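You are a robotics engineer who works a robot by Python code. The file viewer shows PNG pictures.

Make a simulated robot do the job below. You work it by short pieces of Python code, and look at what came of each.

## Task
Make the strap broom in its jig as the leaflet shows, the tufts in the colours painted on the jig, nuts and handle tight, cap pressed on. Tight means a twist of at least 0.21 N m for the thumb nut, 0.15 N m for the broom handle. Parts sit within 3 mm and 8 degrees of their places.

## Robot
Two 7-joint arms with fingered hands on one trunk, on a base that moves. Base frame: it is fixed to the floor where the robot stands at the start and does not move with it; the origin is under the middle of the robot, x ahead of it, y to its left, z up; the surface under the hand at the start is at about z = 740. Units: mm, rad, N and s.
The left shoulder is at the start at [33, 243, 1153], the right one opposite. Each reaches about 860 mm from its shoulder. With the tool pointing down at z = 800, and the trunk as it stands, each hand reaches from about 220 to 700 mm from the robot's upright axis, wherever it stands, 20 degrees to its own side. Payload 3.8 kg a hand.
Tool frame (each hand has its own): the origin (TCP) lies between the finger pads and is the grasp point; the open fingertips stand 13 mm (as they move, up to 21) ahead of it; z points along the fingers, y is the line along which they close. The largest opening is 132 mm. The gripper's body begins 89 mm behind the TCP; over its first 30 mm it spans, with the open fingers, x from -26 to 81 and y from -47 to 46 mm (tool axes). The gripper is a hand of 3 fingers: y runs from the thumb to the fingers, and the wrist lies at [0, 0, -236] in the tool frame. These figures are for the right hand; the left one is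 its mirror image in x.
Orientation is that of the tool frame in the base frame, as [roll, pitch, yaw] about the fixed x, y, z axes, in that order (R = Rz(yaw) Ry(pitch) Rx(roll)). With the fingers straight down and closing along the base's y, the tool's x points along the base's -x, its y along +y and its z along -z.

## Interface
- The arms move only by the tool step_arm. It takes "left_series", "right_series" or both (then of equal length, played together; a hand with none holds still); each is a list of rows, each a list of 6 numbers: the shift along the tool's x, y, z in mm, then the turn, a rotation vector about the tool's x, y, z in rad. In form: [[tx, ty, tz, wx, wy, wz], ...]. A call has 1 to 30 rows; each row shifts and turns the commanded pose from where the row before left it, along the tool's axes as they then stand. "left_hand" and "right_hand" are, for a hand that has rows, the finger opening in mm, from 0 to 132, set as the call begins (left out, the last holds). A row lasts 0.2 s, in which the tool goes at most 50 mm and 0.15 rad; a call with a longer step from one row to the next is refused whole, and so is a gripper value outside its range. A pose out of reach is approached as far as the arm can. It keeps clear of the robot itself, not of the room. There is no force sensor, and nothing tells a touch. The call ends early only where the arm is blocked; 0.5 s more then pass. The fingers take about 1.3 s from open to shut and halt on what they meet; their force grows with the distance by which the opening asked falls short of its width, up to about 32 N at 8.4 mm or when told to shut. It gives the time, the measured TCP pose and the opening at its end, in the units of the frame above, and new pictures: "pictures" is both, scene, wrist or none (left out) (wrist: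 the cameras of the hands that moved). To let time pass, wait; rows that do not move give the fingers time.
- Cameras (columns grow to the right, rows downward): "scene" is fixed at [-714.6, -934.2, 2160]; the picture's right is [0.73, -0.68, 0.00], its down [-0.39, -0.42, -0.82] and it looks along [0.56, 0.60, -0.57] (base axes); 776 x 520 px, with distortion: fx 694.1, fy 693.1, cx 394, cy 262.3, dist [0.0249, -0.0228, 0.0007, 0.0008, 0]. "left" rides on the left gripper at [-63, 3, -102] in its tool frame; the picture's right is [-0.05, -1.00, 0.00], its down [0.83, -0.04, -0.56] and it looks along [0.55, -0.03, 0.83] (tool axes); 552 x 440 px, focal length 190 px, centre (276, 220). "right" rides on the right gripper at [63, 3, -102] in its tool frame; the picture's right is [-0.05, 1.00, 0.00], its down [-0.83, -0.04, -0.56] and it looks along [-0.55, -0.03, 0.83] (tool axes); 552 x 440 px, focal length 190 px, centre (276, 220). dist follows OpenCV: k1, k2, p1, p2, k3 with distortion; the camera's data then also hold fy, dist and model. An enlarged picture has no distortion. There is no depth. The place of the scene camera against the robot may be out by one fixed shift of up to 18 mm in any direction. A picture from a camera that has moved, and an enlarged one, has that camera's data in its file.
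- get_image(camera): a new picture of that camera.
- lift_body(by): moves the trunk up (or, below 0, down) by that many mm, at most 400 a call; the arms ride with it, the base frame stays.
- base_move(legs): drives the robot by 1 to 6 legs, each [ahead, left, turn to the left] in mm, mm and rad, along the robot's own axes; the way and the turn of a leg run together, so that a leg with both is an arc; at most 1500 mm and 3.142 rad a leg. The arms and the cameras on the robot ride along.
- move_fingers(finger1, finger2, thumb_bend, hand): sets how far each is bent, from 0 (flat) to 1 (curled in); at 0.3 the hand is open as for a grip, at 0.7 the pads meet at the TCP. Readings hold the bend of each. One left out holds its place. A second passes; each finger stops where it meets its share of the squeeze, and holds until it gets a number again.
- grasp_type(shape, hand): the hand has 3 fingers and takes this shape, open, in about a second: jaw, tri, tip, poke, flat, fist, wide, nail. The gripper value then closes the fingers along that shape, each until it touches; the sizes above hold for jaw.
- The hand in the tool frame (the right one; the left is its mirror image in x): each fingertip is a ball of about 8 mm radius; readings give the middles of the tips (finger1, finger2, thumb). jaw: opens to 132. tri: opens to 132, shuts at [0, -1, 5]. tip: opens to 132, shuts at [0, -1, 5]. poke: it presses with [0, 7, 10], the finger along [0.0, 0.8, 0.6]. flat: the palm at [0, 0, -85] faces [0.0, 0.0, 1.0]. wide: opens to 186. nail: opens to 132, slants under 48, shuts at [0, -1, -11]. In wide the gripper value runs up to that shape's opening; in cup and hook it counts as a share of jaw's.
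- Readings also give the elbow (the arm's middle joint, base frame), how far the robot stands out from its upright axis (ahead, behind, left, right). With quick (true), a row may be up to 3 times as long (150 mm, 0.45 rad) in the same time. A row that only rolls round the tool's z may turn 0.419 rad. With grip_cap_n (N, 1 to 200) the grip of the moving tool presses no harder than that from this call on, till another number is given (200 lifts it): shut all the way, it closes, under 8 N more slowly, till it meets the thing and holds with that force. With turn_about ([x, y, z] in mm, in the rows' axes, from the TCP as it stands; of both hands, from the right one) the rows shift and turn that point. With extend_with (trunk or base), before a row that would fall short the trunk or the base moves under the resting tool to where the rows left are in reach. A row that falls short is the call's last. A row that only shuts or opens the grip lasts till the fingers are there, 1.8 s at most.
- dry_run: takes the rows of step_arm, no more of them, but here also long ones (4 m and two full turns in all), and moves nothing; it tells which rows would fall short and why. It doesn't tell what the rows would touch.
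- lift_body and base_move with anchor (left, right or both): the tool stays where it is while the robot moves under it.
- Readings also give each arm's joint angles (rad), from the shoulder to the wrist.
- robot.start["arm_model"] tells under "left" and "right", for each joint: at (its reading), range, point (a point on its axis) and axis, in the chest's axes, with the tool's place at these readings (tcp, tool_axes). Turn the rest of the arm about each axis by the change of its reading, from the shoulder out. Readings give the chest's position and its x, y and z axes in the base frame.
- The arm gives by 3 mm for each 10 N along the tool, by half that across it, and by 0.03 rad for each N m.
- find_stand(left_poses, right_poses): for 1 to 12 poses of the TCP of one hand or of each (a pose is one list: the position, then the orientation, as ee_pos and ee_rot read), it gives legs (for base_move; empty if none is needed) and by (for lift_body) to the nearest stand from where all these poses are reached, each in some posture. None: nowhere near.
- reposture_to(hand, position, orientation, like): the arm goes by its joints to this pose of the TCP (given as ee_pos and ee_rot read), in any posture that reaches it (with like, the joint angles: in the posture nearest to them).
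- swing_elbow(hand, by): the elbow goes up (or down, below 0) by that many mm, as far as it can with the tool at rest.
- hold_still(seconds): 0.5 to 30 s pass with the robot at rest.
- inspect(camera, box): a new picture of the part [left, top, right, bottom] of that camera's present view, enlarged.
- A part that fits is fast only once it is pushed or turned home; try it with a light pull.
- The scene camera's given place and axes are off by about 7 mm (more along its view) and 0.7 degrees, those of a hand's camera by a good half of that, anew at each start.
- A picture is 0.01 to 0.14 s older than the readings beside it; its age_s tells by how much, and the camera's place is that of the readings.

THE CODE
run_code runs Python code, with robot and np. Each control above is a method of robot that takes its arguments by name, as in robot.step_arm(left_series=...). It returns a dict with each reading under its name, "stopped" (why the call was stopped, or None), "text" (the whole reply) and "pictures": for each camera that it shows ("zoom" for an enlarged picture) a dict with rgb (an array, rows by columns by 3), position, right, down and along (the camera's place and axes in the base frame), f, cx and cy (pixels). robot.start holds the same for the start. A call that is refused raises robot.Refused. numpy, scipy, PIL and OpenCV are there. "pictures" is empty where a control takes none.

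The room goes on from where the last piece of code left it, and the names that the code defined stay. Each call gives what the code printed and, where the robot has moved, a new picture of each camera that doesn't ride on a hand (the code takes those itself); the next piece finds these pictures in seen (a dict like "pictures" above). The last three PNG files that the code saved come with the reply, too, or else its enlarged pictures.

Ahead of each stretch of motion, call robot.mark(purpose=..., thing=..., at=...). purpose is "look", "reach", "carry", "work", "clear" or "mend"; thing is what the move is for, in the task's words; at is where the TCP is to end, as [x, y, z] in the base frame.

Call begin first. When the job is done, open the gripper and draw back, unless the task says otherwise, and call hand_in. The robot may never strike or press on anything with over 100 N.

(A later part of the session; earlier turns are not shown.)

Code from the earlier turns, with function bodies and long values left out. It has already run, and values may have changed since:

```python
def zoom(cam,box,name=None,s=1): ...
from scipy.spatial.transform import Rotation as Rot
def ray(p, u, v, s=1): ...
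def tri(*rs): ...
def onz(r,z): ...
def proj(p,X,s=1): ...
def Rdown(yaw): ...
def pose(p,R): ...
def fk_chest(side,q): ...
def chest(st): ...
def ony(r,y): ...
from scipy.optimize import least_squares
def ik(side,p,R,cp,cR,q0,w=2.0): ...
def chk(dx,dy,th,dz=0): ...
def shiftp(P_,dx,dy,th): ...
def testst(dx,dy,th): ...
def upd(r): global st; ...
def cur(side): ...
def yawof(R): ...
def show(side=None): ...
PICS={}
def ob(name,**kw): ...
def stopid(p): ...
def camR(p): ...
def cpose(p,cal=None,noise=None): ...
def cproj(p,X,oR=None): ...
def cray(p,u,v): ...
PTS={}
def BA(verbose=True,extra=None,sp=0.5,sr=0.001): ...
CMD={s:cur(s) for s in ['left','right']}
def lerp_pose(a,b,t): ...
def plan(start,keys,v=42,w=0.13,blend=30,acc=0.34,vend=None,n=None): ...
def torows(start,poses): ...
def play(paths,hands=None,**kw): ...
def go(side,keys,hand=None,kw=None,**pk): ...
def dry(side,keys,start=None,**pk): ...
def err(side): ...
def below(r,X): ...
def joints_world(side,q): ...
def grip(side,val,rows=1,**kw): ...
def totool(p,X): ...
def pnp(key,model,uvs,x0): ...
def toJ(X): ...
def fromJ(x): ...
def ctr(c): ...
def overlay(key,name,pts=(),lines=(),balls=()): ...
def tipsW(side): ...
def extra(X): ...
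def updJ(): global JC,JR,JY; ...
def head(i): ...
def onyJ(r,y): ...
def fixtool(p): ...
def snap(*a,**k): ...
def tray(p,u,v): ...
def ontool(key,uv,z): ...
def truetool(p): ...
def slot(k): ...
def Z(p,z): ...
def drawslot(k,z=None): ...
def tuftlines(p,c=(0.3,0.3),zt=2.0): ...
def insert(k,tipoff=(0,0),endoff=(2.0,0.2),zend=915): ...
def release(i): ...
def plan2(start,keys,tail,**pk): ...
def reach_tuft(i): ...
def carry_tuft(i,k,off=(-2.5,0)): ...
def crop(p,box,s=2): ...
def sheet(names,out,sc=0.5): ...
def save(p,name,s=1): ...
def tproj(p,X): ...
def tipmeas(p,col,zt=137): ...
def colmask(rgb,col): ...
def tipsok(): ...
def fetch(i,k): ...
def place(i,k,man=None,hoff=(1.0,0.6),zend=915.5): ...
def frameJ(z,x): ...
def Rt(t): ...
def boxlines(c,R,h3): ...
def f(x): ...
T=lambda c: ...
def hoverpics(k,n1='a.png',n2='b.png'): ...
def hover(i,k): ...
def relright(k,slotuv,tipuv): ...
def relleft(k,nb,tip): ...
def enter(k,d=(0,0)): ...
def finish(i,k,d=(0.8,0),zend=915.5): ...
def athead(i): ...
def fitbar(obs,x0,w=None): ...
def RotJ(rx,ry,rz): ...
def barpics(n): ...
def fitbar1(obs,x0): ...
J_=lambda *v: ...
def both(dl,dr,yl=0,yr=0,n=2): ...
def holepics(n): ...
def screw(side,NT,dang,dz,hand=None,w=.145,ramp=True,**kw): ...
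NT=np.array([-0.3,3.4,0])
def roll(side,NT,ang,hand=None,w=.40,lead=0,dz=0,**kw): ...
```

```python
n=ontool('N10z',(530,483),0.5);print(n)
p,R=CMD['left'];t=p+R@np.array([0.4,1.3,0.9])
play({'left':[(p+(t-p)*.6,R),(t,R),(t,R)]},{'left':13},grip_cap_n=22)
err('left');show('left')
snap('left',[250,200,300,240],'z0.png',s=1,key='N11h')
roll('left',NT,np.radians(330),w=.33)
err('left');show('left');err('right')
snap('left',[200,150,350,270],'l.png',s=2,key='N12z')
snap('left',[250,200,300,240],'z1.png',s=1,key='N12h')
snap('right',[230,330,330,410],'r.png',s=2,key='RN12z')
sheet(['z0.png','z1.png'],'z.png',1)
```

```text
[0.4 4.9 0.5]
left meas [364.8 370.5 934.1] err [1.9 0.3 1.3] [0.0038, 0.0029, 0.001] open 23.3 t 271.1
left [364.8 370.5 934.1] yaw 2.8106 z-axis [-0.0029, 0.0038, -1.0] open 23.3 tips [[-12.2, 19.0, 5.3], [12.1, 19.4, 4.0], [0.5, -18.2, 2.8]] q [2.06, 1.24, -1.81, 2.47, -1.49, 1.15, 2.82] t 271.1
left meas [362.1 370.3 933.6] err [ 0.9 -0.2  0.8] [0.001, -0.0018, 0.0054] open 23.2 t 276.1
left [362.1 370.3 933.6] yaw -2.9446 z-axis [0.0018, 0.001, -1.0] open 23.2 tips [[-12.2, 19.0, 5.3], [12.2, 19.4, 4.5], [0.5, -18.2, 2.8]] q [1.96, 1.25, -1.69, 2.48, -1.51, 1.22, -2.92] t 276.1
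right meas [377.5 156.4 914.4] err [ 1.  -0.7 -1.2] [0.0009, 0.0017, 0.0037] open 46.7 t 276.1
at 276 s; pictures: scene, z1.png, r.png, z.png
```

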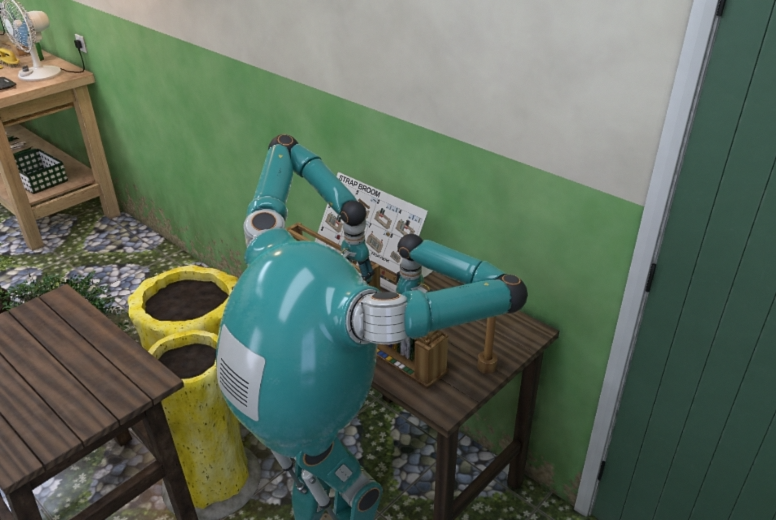

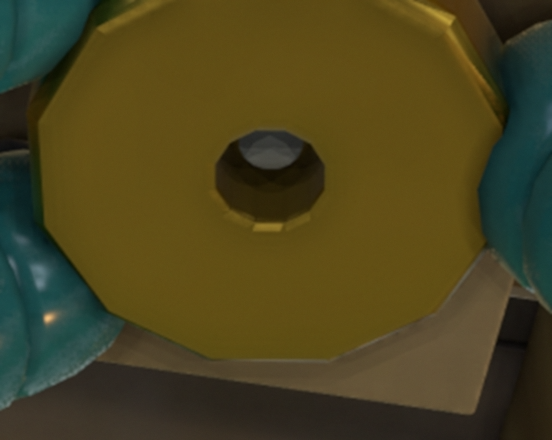

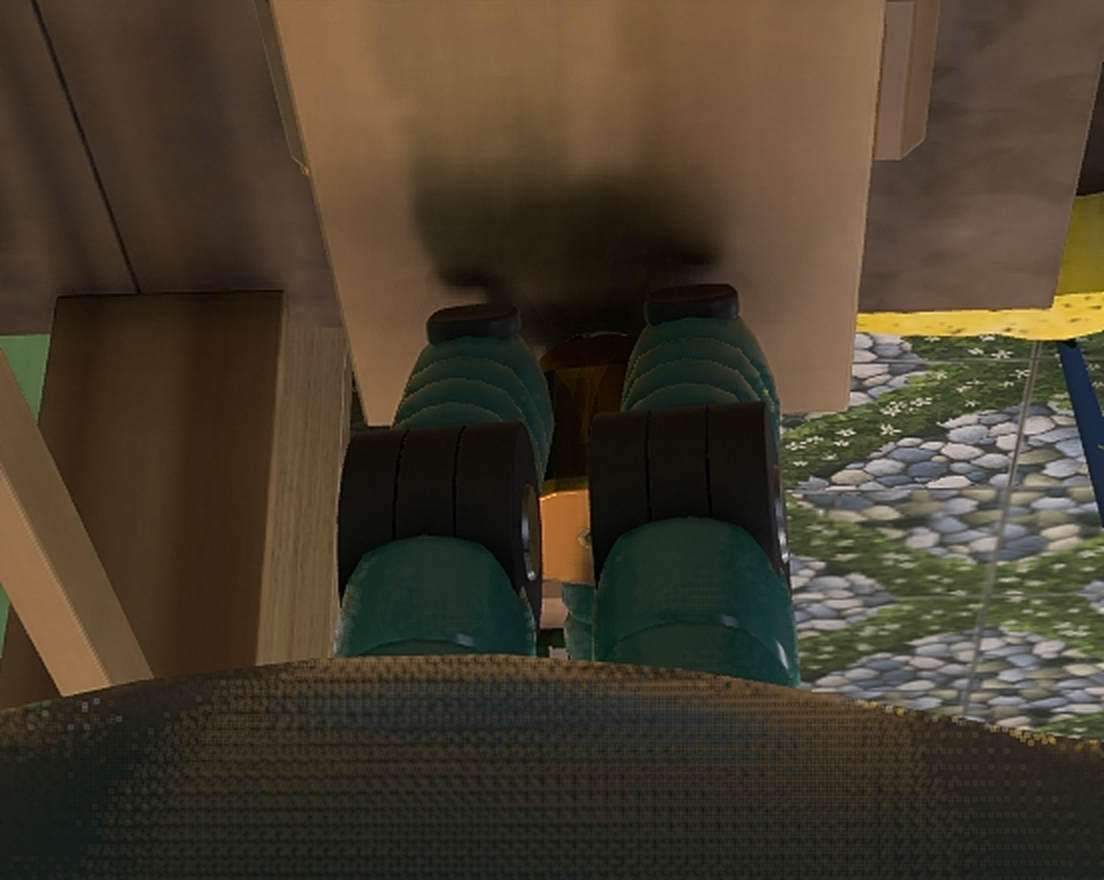

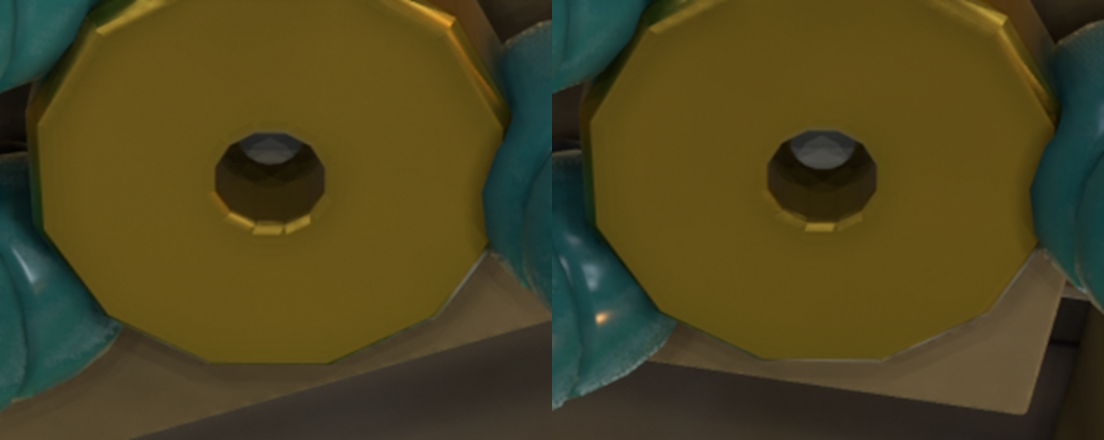

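```python
roll('left',NT,-np.radians(330),hand=42,lead=1,dz=0.5)
snap('left',[200,150,350,270],'l.png',s=2,key='N13z')
err('left')
grip('left',13,grip_cap_n=22)
err('left');show('left')
snap('left',[250,200,300,240],'z0.png',s=1,key='N14h')
roll('left',NT,np.radians(330),w=.33,lead=1,dz=0.8)
err('left');show('left');err('right')
snap('left',[250,200,300,240],'z1.png',s=1,key='N15h')
snap('right',[230,330,330,410],'r.png',s=2,key='RN15z')
sheet(['z0.png','z1.png'],'z.png',1)
```

```text
left meas [365.  369.1 936.4] err [ 2.1 -1.1  4.1] [-0.0025, -0.0023, 0.0] open 42.7 t 280.9
left meas [363.7 370.3 932.7] err [0.8 0.1 0.4] [-0.0012, -0.0017, -0.002] open 22.3 t 282.0
left [363.7 370.3 932.7] yaw 2.8076 z-axis [0.0017, -0.0012, -1.0] open 22.3 tips [[-12.0, 18.1, 4.9], [11.3, 18.5, 4.8], [0.8, -17.7, 3.4]] q [2.08, 1.23, -1.83, 2.47, -1.5, 1.13, 2.82] t 282.0
left meas [363.6 370.6 933.1] err [2.4 0.1 1.6] [-0.0039, 0.0013, 0.0014] open 21.0 t 286.4
left [363.6 370.6 933.1] yaw -2.9486 z-axis [-0.0013, -0.0039, -1.0] open 21.0 tips [[-10.6, 19.0, 5.9], [11.3, 18.5, 4.8], [0.8, -17.7, 3.4]] q [1.98, 1.26, -1.7, 2.48, -1.51, 1.2, -2.93] t 286.4
right meas [376.8 156.7 914.6] err [ 0.3 -0.4 -1. ] [0.001, 0.0007, 0.0047] open 45.3 t 286.4
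at 286 s; pictures: scene, z1.png, r.png, z.png
```

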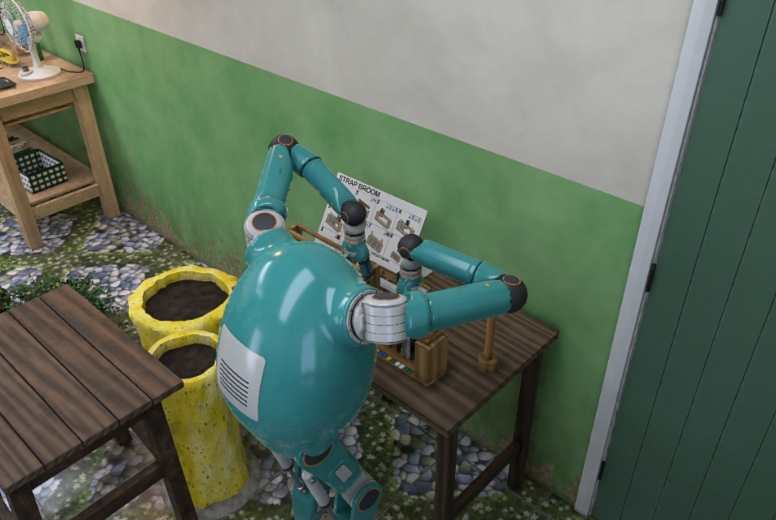

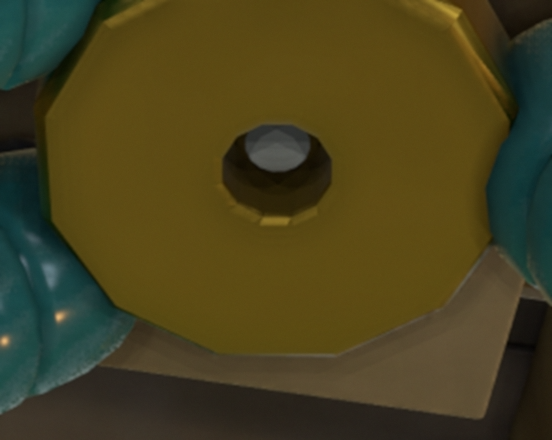

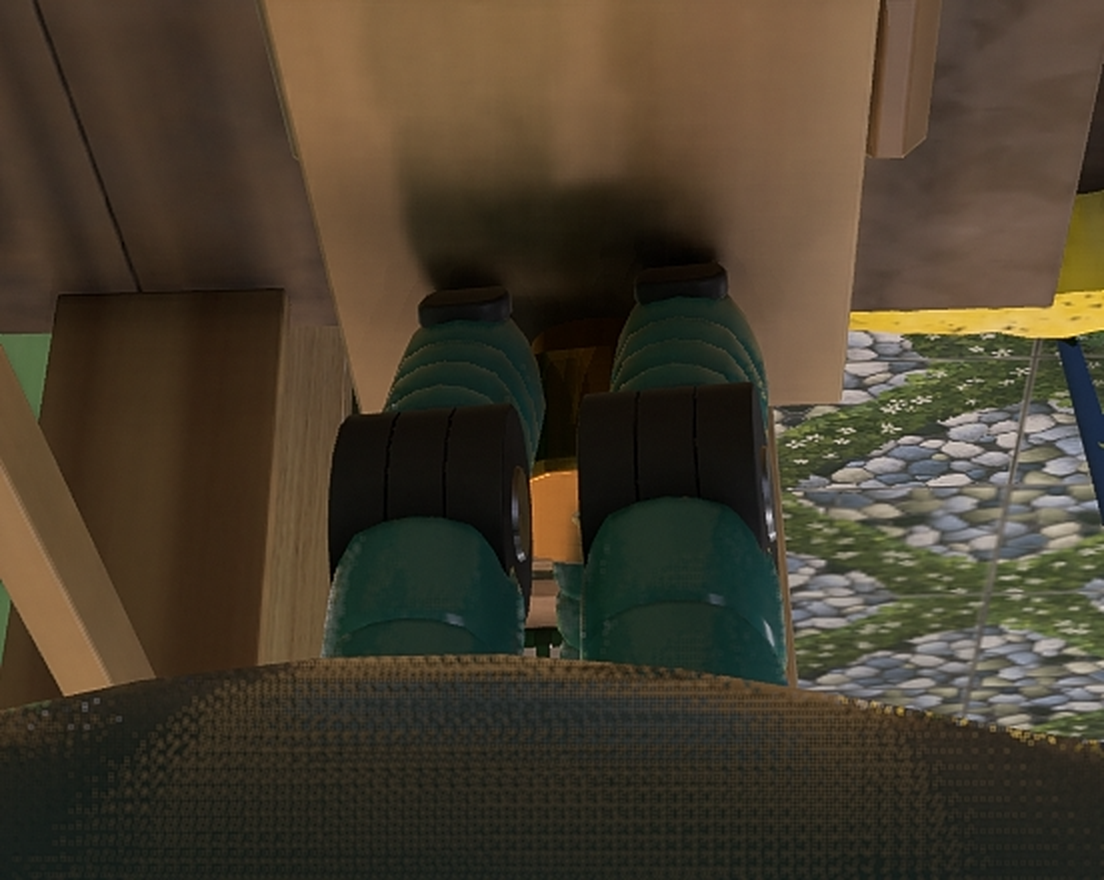

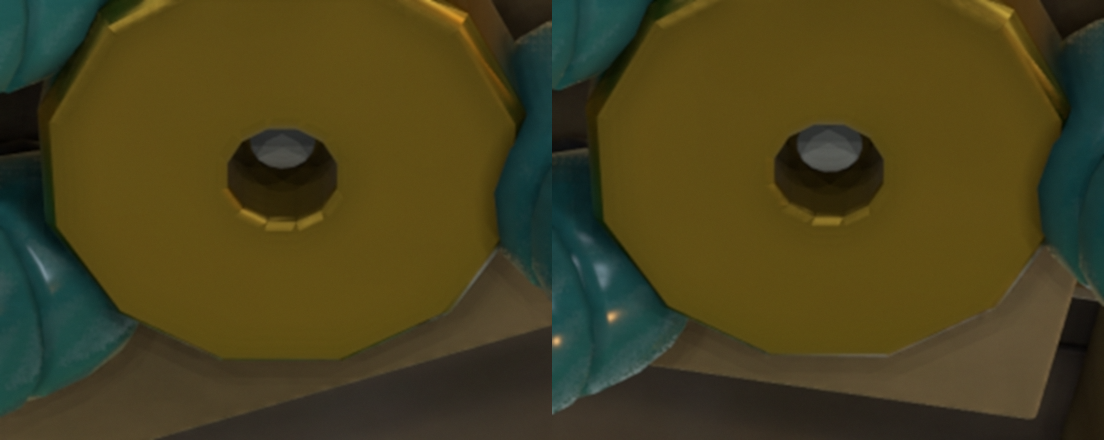

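```python
roll('left',NT,-np.radians(330),hand=42,lead=1,dz=-1.2)
err('left')
grip('left',13,grip_cap_n=22)
err('left');show('left')
snap('left',[250,200,300,240],'z0.png',s=1,key='N16h')
roll('left',NT,np.radians(330),w=.3,lead=1,dz=0.8)
err('left');show('left');err('right')
snap('left',[250,200,300,240],'z1.png',s=1,key='N17h')
snap('left',[200,150,350,270],'l.png',s=2,key='N17z')
snap('right',[230,330,330,410],'r.png',s=2,key='RN17z')
sheet(['z0.png','z1.png'],'z.png',1)
```

```text
left meas [362.9 370.6 933.4] err [-0.   0.4  0.7] [0.0025, 0.0023, 0.001] open 42.0 t 290.8
left meas [362.8 370.3 932.9] err [-0.1  0.1  0.2] [0.0025, 0.0023, 0.003] open 23.8 t 292.1
left [362.8 370.3 932.9] yaw 2.8126 z-axis [-0.0023, 0.0025, -1.0] open 23.8 tips [[-11.7, 19.1, 5.1], [12.5, 17.1, 3.2], [-0.4, -19.1, 3.2]] q [2.08, 1.24, -1.82, 2.48, -1.49, 1.14, 2.83] t 292.1
left meas [362.6 371.2 931.9] err [ 1.4  0.7 -0. ] [0.0021, -0.0077, 0.0014] open 22.8 t 297.0
left [362.6 371.2 931.9] yaw -2.9486 z-axis [0.0077, 0.0021, -1.0] open 22.8 tips [[-11.7, 19.1, 5.1], [12.4, 17.4, 5.0], [0.1, -18.0, 2.7]] q [1.99, 1.26, -1.7, 2.49, -1.51, 1.21, -2.92] t 297.0
right meas [376.7 156.7 914.7] err [ 0.2 -0.4 -0.9] [0.001, 0.0007, 0.0047] open 45.6 t 297.0
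at 297 s; pictures: scene, l.png, r.png, z.png
```

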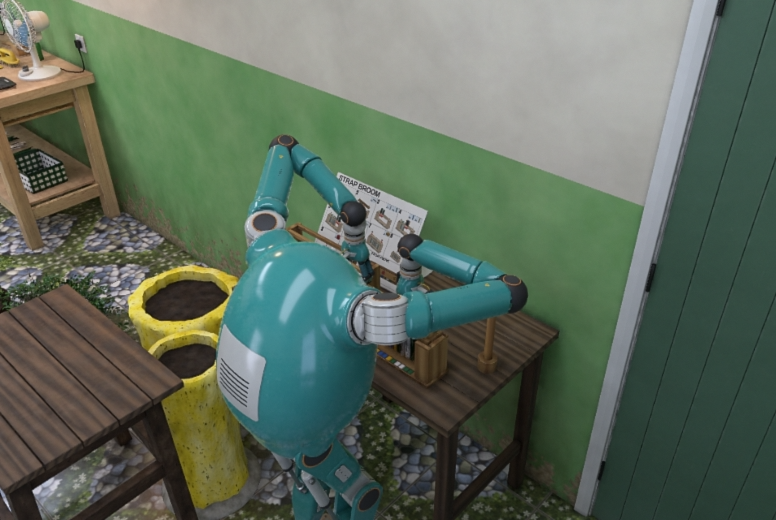

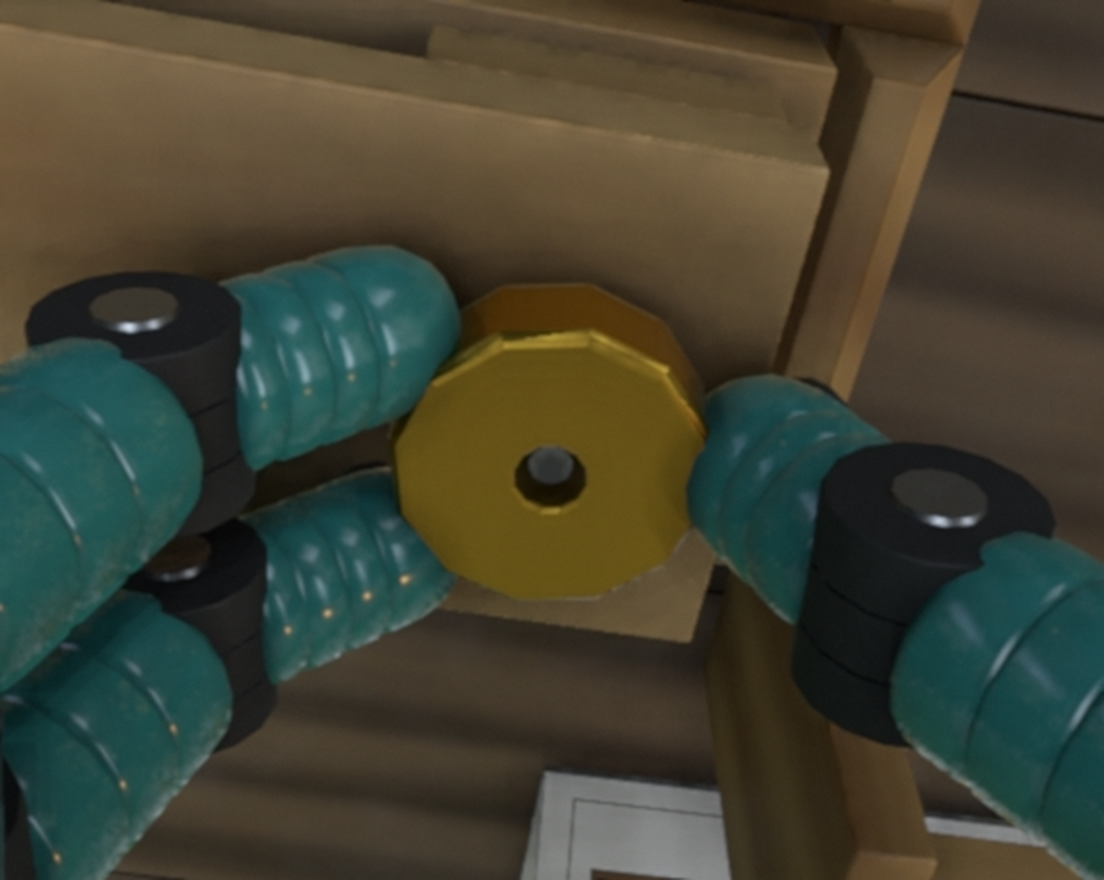

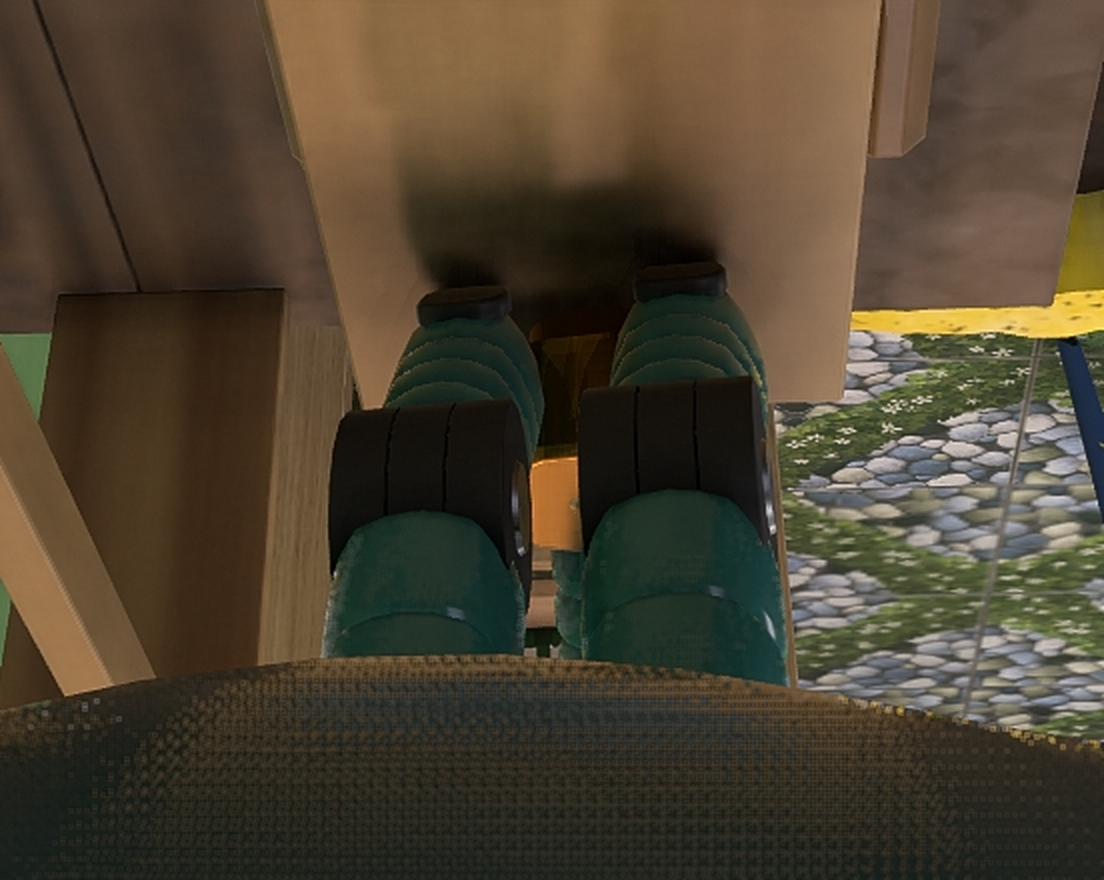

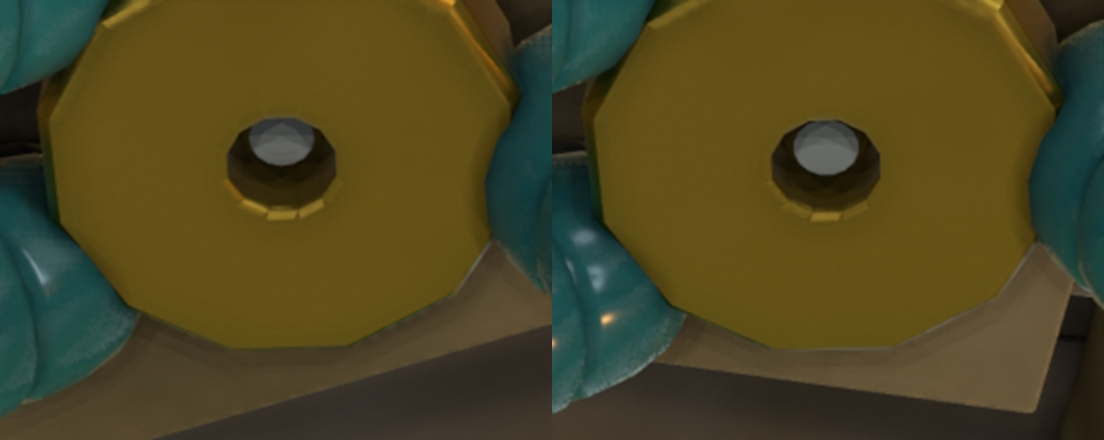

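```python
roll('left',NT,-np.radians(330),hand=42,lead=1,dz=-1.0)
err('left')
grip('left',13,grip_cap_n=22)
err('left');show('left')
snap('left',[200,150,350,270],'z0.png',s=1,key='N18z')
snap('left',[250,200,300,240],'h0.png',s=1,key='N18h')
roll('left',NT,np.radians(135),w=.22,lead=1,dz=0.5)
err('left');show('left');err('right')
snap('left',[200,150,350,270],'z1.png',s=1,key='N19z')
snap('left',[250,200,300,240],'h1.png',s=1,key='N19h')
snap('right',[230,330,330,410],'r.png',s=2,key='RN19z')
sheet(['z0.png','z1.png'],'z.png',1);sheet(['h0.png','h1.png'],'h.png',1)
```

```text
left meas [365.4 370.5 934. ] err [2.5 0.3 1.1] [0.0069, -0.0002, 0.008] open 42.6 t 300.8
left meas [366.  370.1 933.9] err [ 3.1 -0.1  1. ] [0.0059, 0.0001, 0.004] open 24.5 t 301.8
left [366.  370.1 933.9] yaw 2.8136 z-axis [-0.0001, 0.0059, -1.0] open 24.5 tips [[-12.0, 20.7, 4.6], [11.5, 18.1, 4.8], [0.1, -19.4, 3.0]] q [2.08, 1.23, -1.82, 2.47, -1.5, 1.14, 2.83] t 301.8
left meas [363.6 363.8 933.4] err [ 0.8 -0.1  1. ] [0.0077, 0.0015, -0.0018] open 22.3 t 304.8
left [363.6 363.8 933.4] yaw 0.4516 z-axis [-0.0015, 0.0077, -1.0] open 22.3 tips [[-11.4, 20.9, 6.5], [11.8, 16.6, 5.1], [0.3, -17.6, 3.1]] q [2.02, 1.21, -1.76, 2.46, -1.5, 1.17, 0.49] t 304.8
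right meas [377.1 158.  912.9] err [ 0.6  0.9 -2.7] [-0.0015, 0.0075, -0.0003] open 46.0 t 304.8
at 305 s; pictures: scene, r.png, z.png, h.png
```

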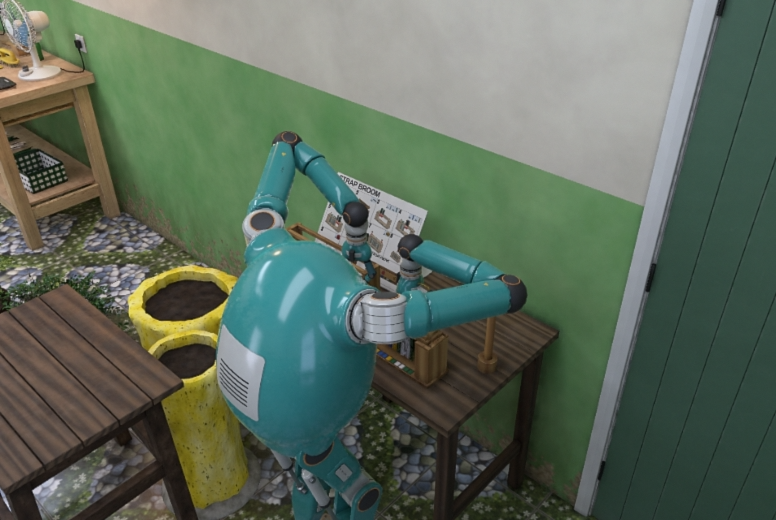

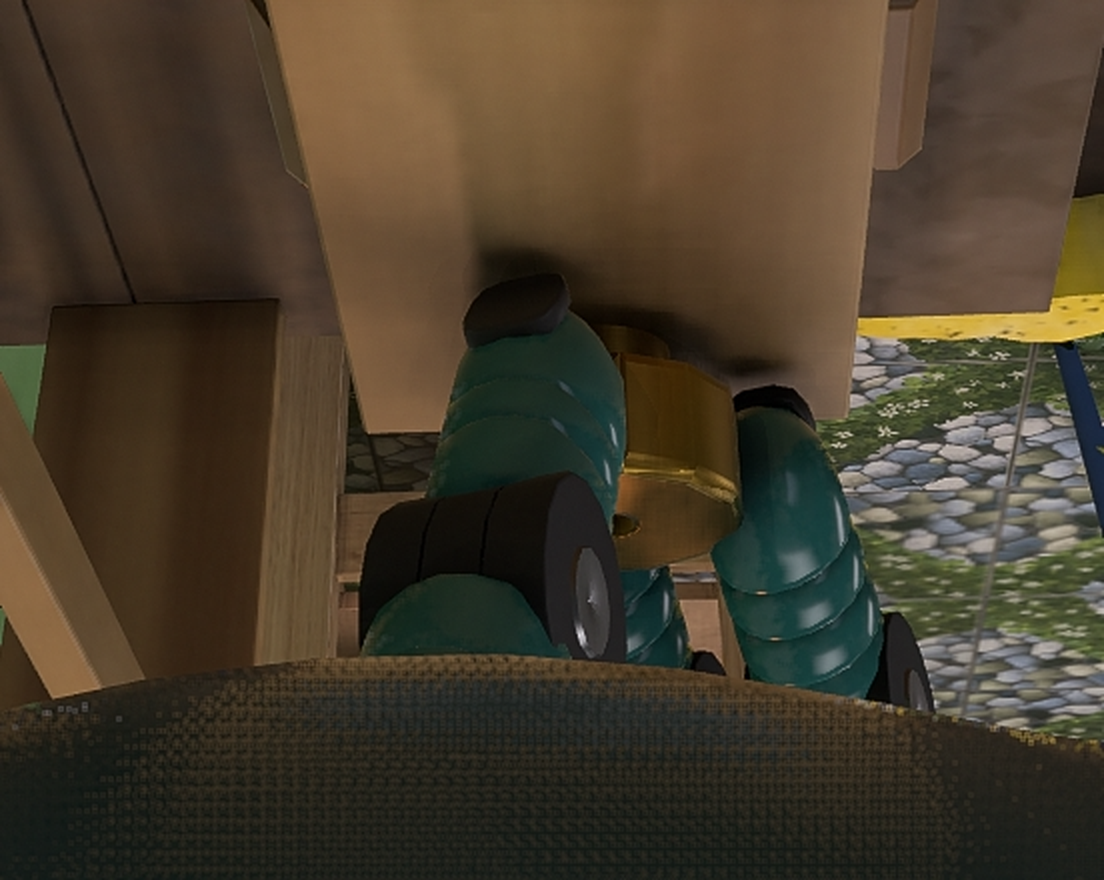

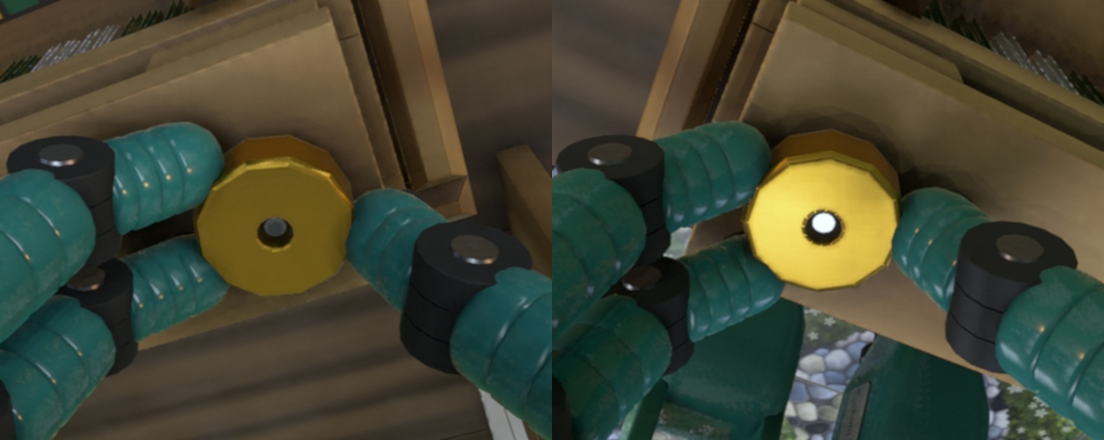

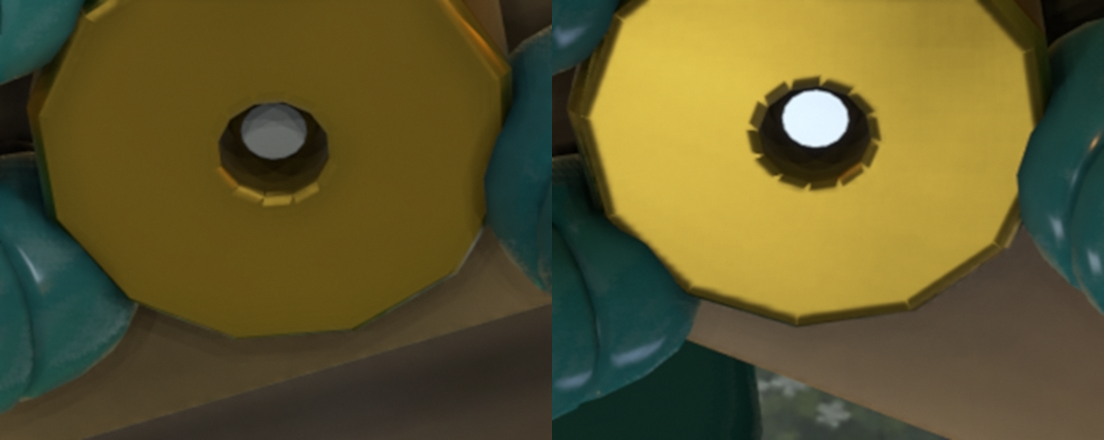

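```python
def nutfit(key,pts,show=True):
    """pts: top-face corner pixels (inner edge of the chamfer), consecutive; returns centre in tool, phase in tool & world"""
    P=PICS[key]
    def model(x):
        a=x[3]+np.radians(30)*np.array([k for k,_ in pts])
        return np.c_[x[0]+14.0*np.cos(a),x[1]+14.0*np.sin(a),np.full(len(a),x[2])]
    best=None
    for a0 in np.radians(np.arange(0,360,30)):
        r=least_squares(lambda x:(tproj(P,model(x))-np.array([uv for _,uv in pts])).ravel(),[0,3,1,a0])
        if best is None or r.cost<best.cost:best=r
    x=best.x;d=P['tR']@np.array([np.cos(x[3]),np.sin(x[3]),0])
    print(key,'centre',np.round(x[:3],1),'phase tool %.1f world %.1f rms %.2f'%(np.degrees(x[3])%30,np.degrees(np.arctan2(d[1],d[0]))%30,np.sqrt(2*best.cost/len(pts))))
    return x
for key,pts in (('N19h',[(0,(587-552,117)),(1,(614-552,213)),(2,(693-552,287)),(3,(799-552,316)),(4,(908-552,302)),(5,(996-552,239)),(7,(1024-552,50))]),):
    for sg in (1,-1): nutfit(key,[(sg*k,uv) for k,uv in pts])
print(PICS['N19h']['tp'],PICS['N18h']['tp'],CMD['left'][0])
snap('left',[236,180,312,240],'z.png',s=2,key='N19m')
```

```text
N19h centre [74.4  1.1 97.7] phase tool 15.2 world 10.8 rms 161.40
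N19h centre [-0.8  3.8  3.4] phase tool 1.7 world 24.3 rms 1.41
[364.1 363.9 933.1] [365.7 370.2 932.9] [362.8 363.9 932.4]
at 305 s; pictures: z.png
```

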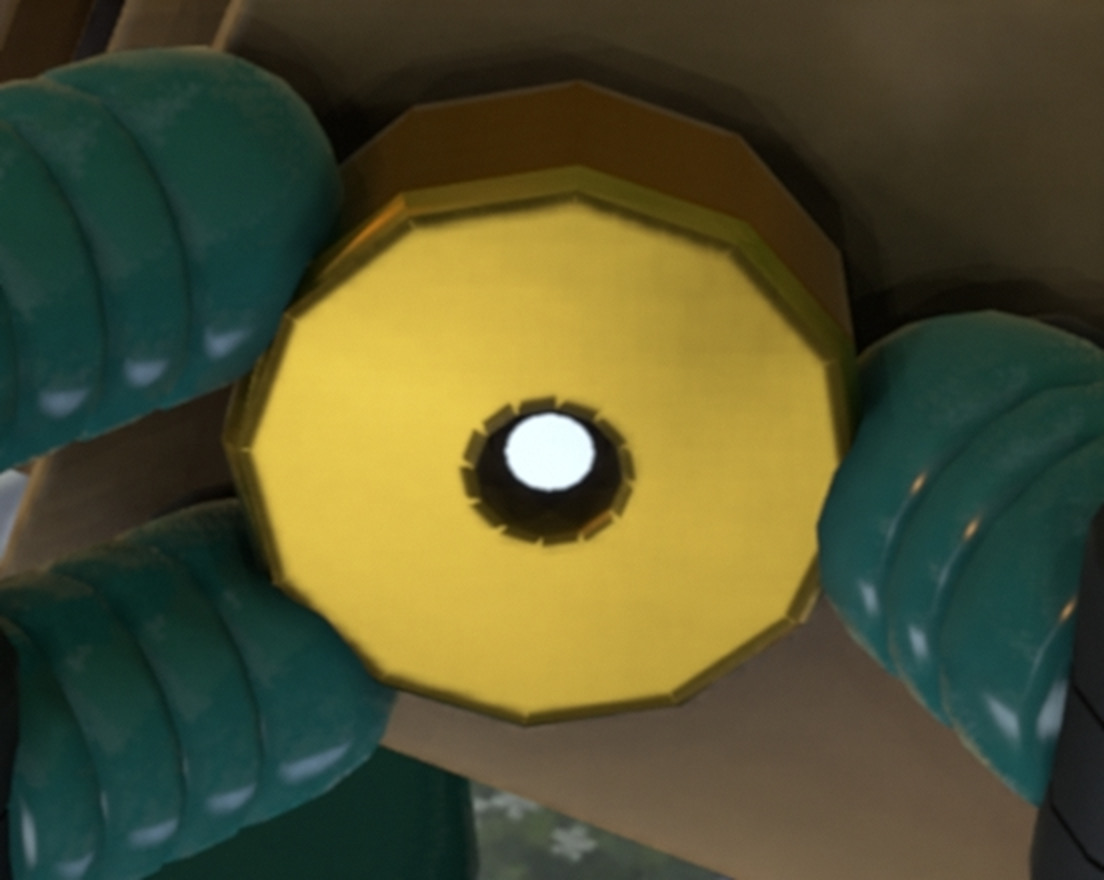

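```python
roll('left',NT,np.radians(45),w=.2,lead=1,dz=1.0)
err('left');show('left');err('right')
snap('left',[236,180,312,240],'z.png',s=2,key='N20m')
snap('right',[230,330,330,410],'r.png',s=2,key='RN20z')
```

```text
left meas [360.  366.4 931.8] err [-0.1  2.4  0.4] [0.0091, -0.0031, 0.0114] open 22.5 t 306.2
left [360.  366.4 931.8] yaw -0.3206 z-axis [0.003, 0.0091, -1.0] open 22.5 tips [[-11.9, 21.5, 5.0], [12.0, 15.4, 4.5], [-0.6, -17.3, 2.7]] q [2.03, 1.22, -1.76, 2.49, -1.51, 1.18, -0.27] t 306.2
right meas [377.4 158.2 912.6] err [ 0.9  1.1 -3. ] [-0.0015, 0.0075, -0.0003] open 46.5 t 306.2
at 306 s; pictures: scene, z.png, r.png
```

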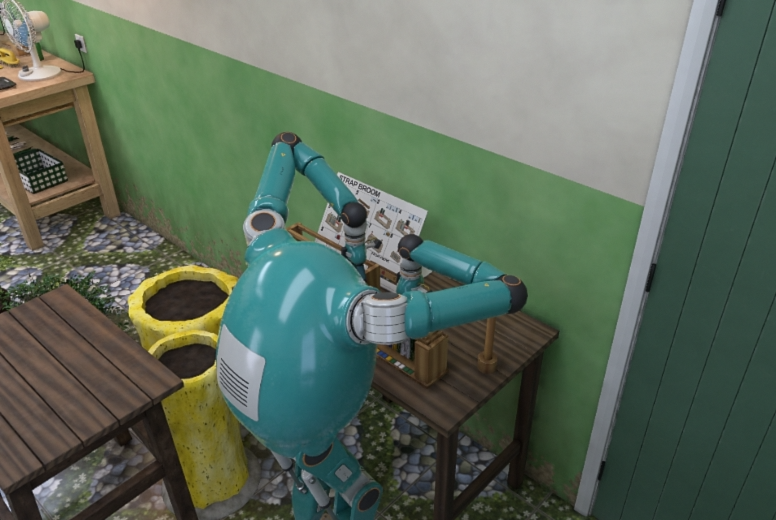

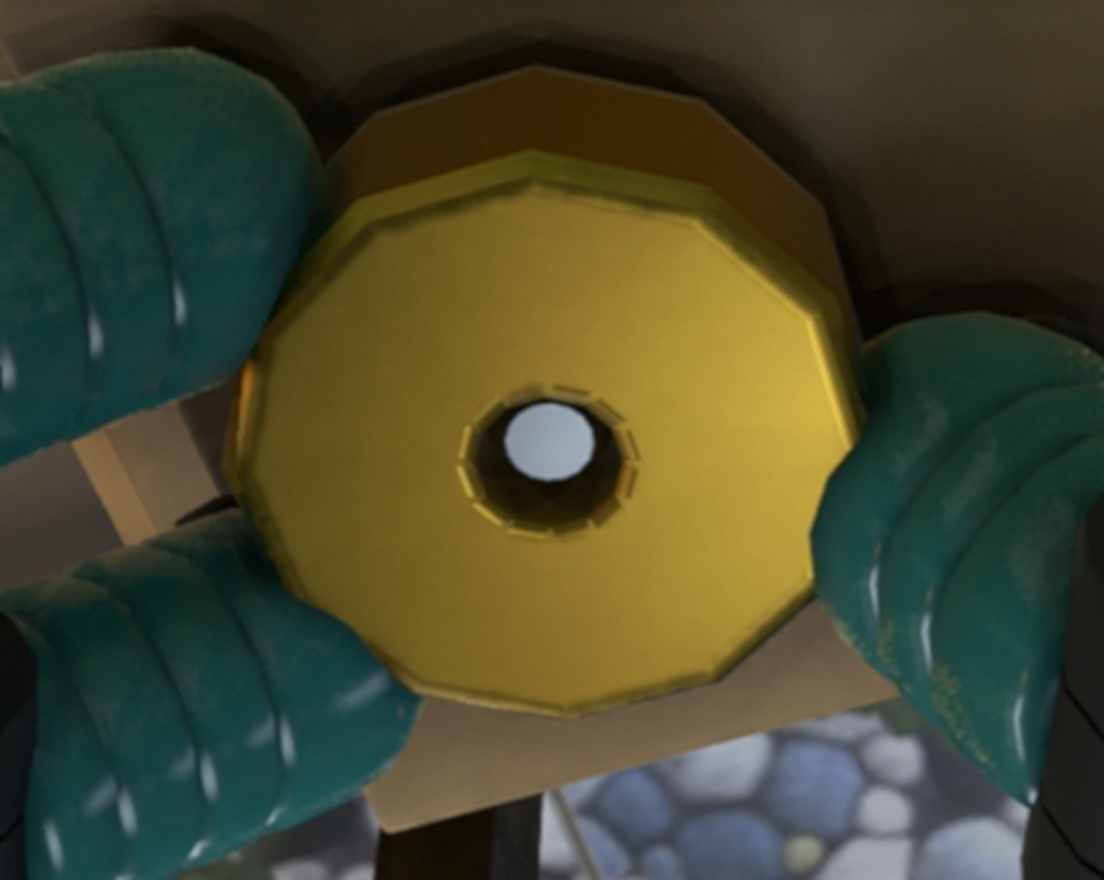

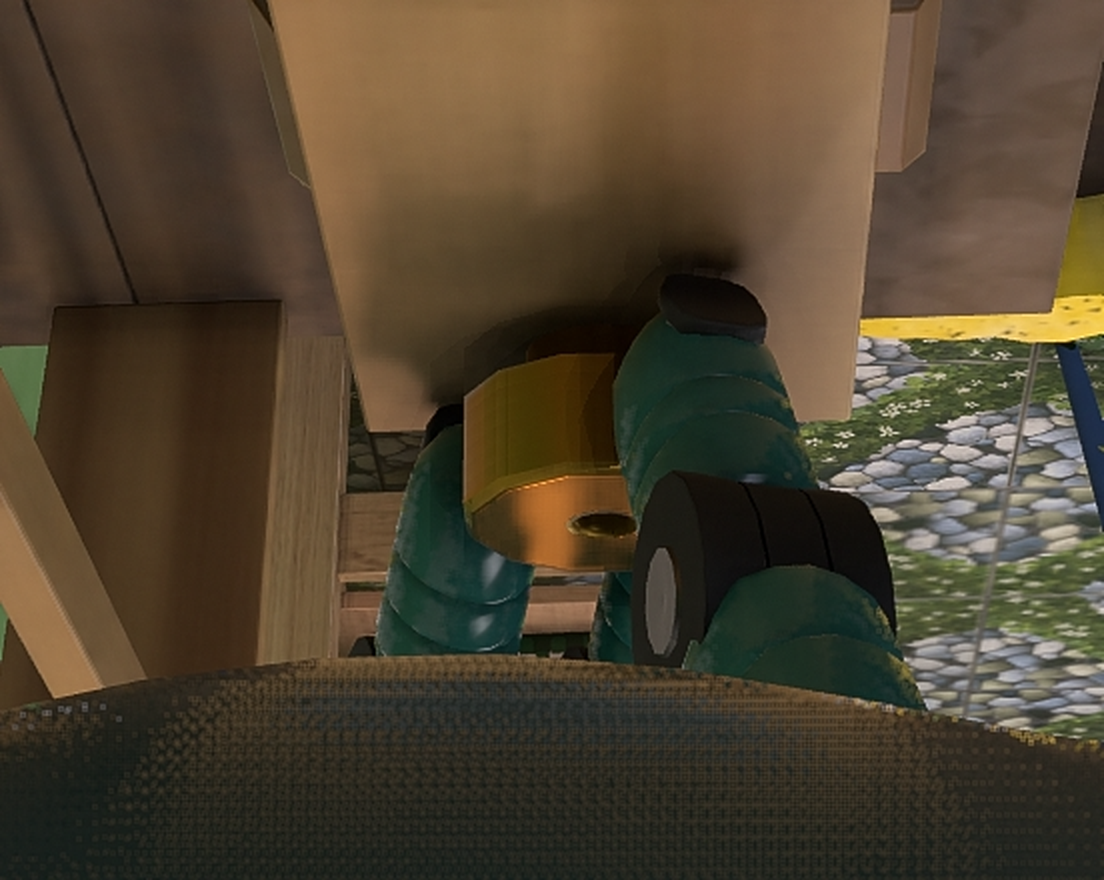

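```python
nutfit('N19m',[(0,(577,200)),(1,(732,250)),(2,(826,364)),(4,(791,616)),(5,(671,696)),(6,(526,715)),(7,(385,675)),(8,(284,578)),(9,(249,450)),(10,(295,320)),(11,(413,226))])
nutfit('N20m',[(0,(532,184)),(1,(694,219)),(2,(811,320)),(4,(810,578)),(5,(713,672)),(6,(571,708)),(7,(423,682)),(11,(374,228))])
roll('left',NT,np.radians(15),w=.15)
err('left');show('left');err('right')
snap('left',[236,180,312,240],'z.png',s=2,key='N21m')
snap('right',[230,330,330,410],'r.png',s=2,key='RN21z')
```

```text
N19m centre [-1.   3.8  2.9] phase tool 2.1 world 23.9 rms 1.73
N20m centre [-1.9  3.7  2.4] phase tool 24.0 world 17.7 rms 3.43
left meas [359.5 367.7 931.7] err [0.1 3.3 0.3] [0.0063, 0.003, 0.0072] open 22.4 t 307.2
left [359.5 367.7 931.7] yaw -0.5866 z-axis [-0.003, 0.0063, -1.0] open 22.4 tips [[-11.9, 21.5, 5.0], [12.0, 15.4, 4.5], [-0.6, -17.3, 2.7]] q [2.01, 1.23, -1.74, 2.48, -1.5, 1.19, -0.54] t 307.2
right meas [377.4 158.1 912.7] err [ 0.9  1.  -2.9] [0.0007, 0.0046, 0.0027] open 46.5 t 307.2
at 307 s; pictures: scene, z.png, r.png
```

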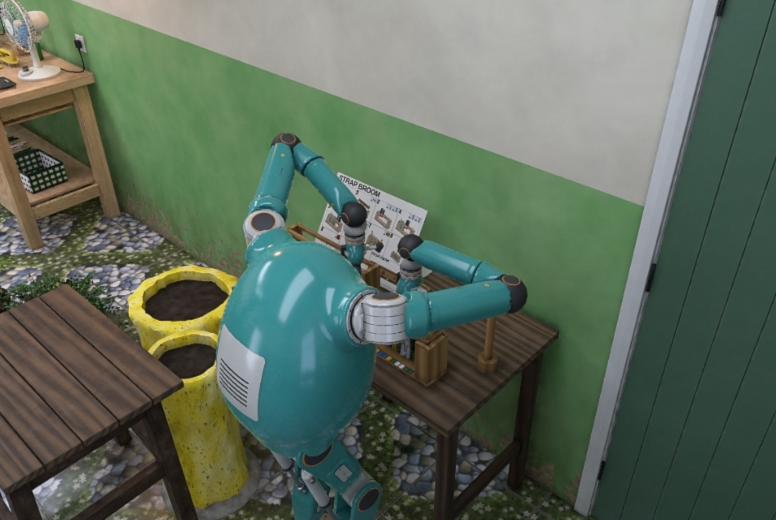

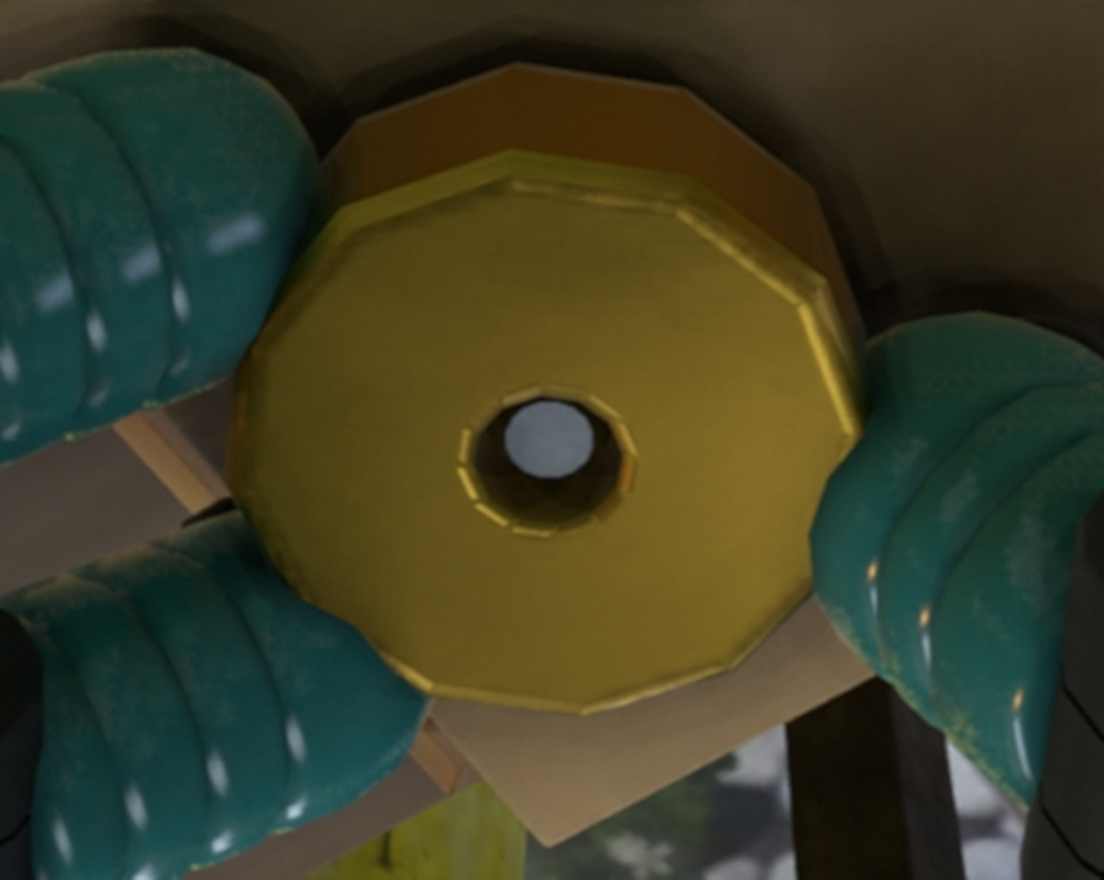

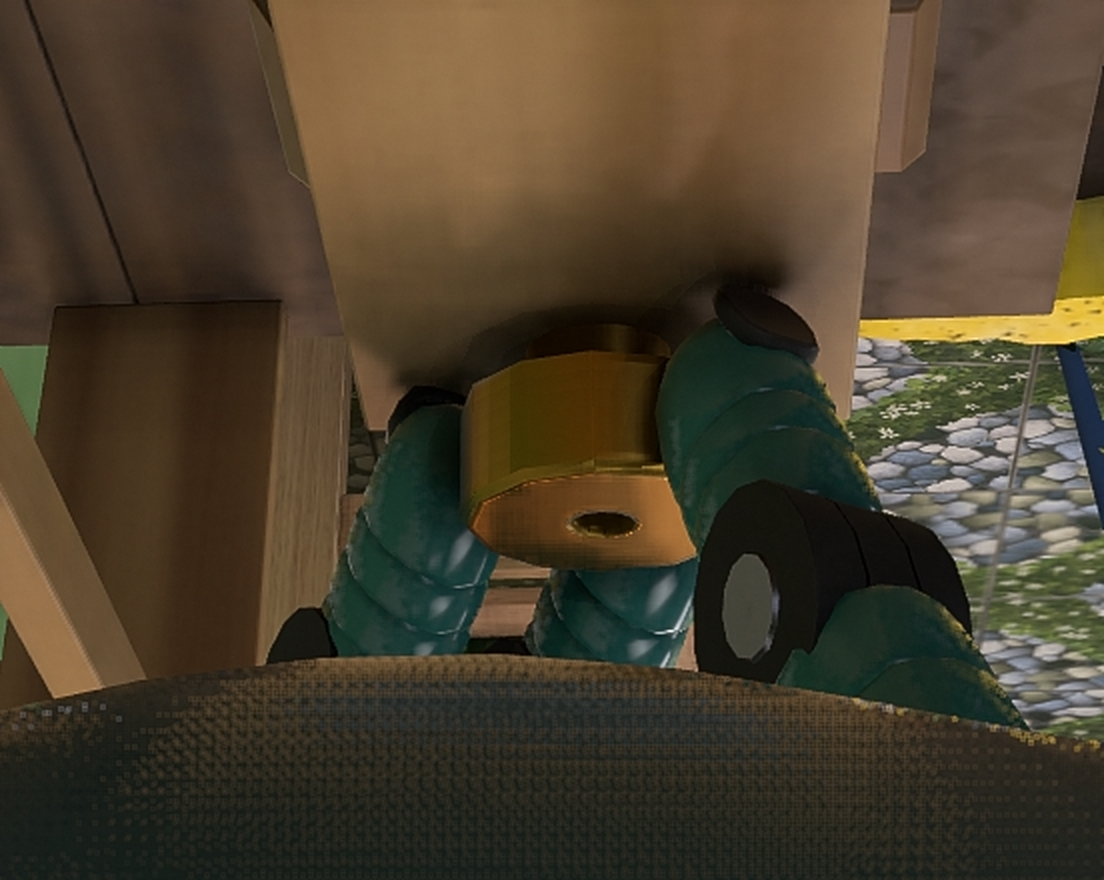

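```python
nutfit('N21m',[(0,(513,183)),(1,(679,212)),(2,(801,307)),(3,(845,433)),(5,(727,661)),(6,(585,704)),(7,(433,685)),(11,(356,232))])
roll('left',NT,np.radians(40),w=.16)
err('left');show('left');err('right')
snap('left',[236,180,312,240],'z.png',s=2,key='N22m')
snap('right',[230,330,330,410],'r.png',s=2,key='RN22z')
```

```text
N21m centre [-1.9  3.8  2.5] phase tool 20.9 world 5.5 rms 5.23
left meas [359.5 370.5 931.8] err [1.3 4.1 0.4] [0.009, -0.0022, 0.0123] open 22.0 t 308.8
left [359.5 370.5 931.8] yaw -1.2796 z-axis [0.0021, 0.009, -1.0] open 22.0 tips [[-11.9, 21.5, 5.0], [12.0, 15.4, 4.5], [-0.6, -17.3, 2.7]] q [2.04, 1.25, -1.74, 2.5, -1.5, 1.19, -1.23] t 308.8
right meas [377.4 158.2 912.6] err [ 0.9  1.1 -3. ] [-0.0013, 0.0045, 0.0027] open 46.4 t 308.8
at 309 s; pictures: scene, z.png, r.png
```

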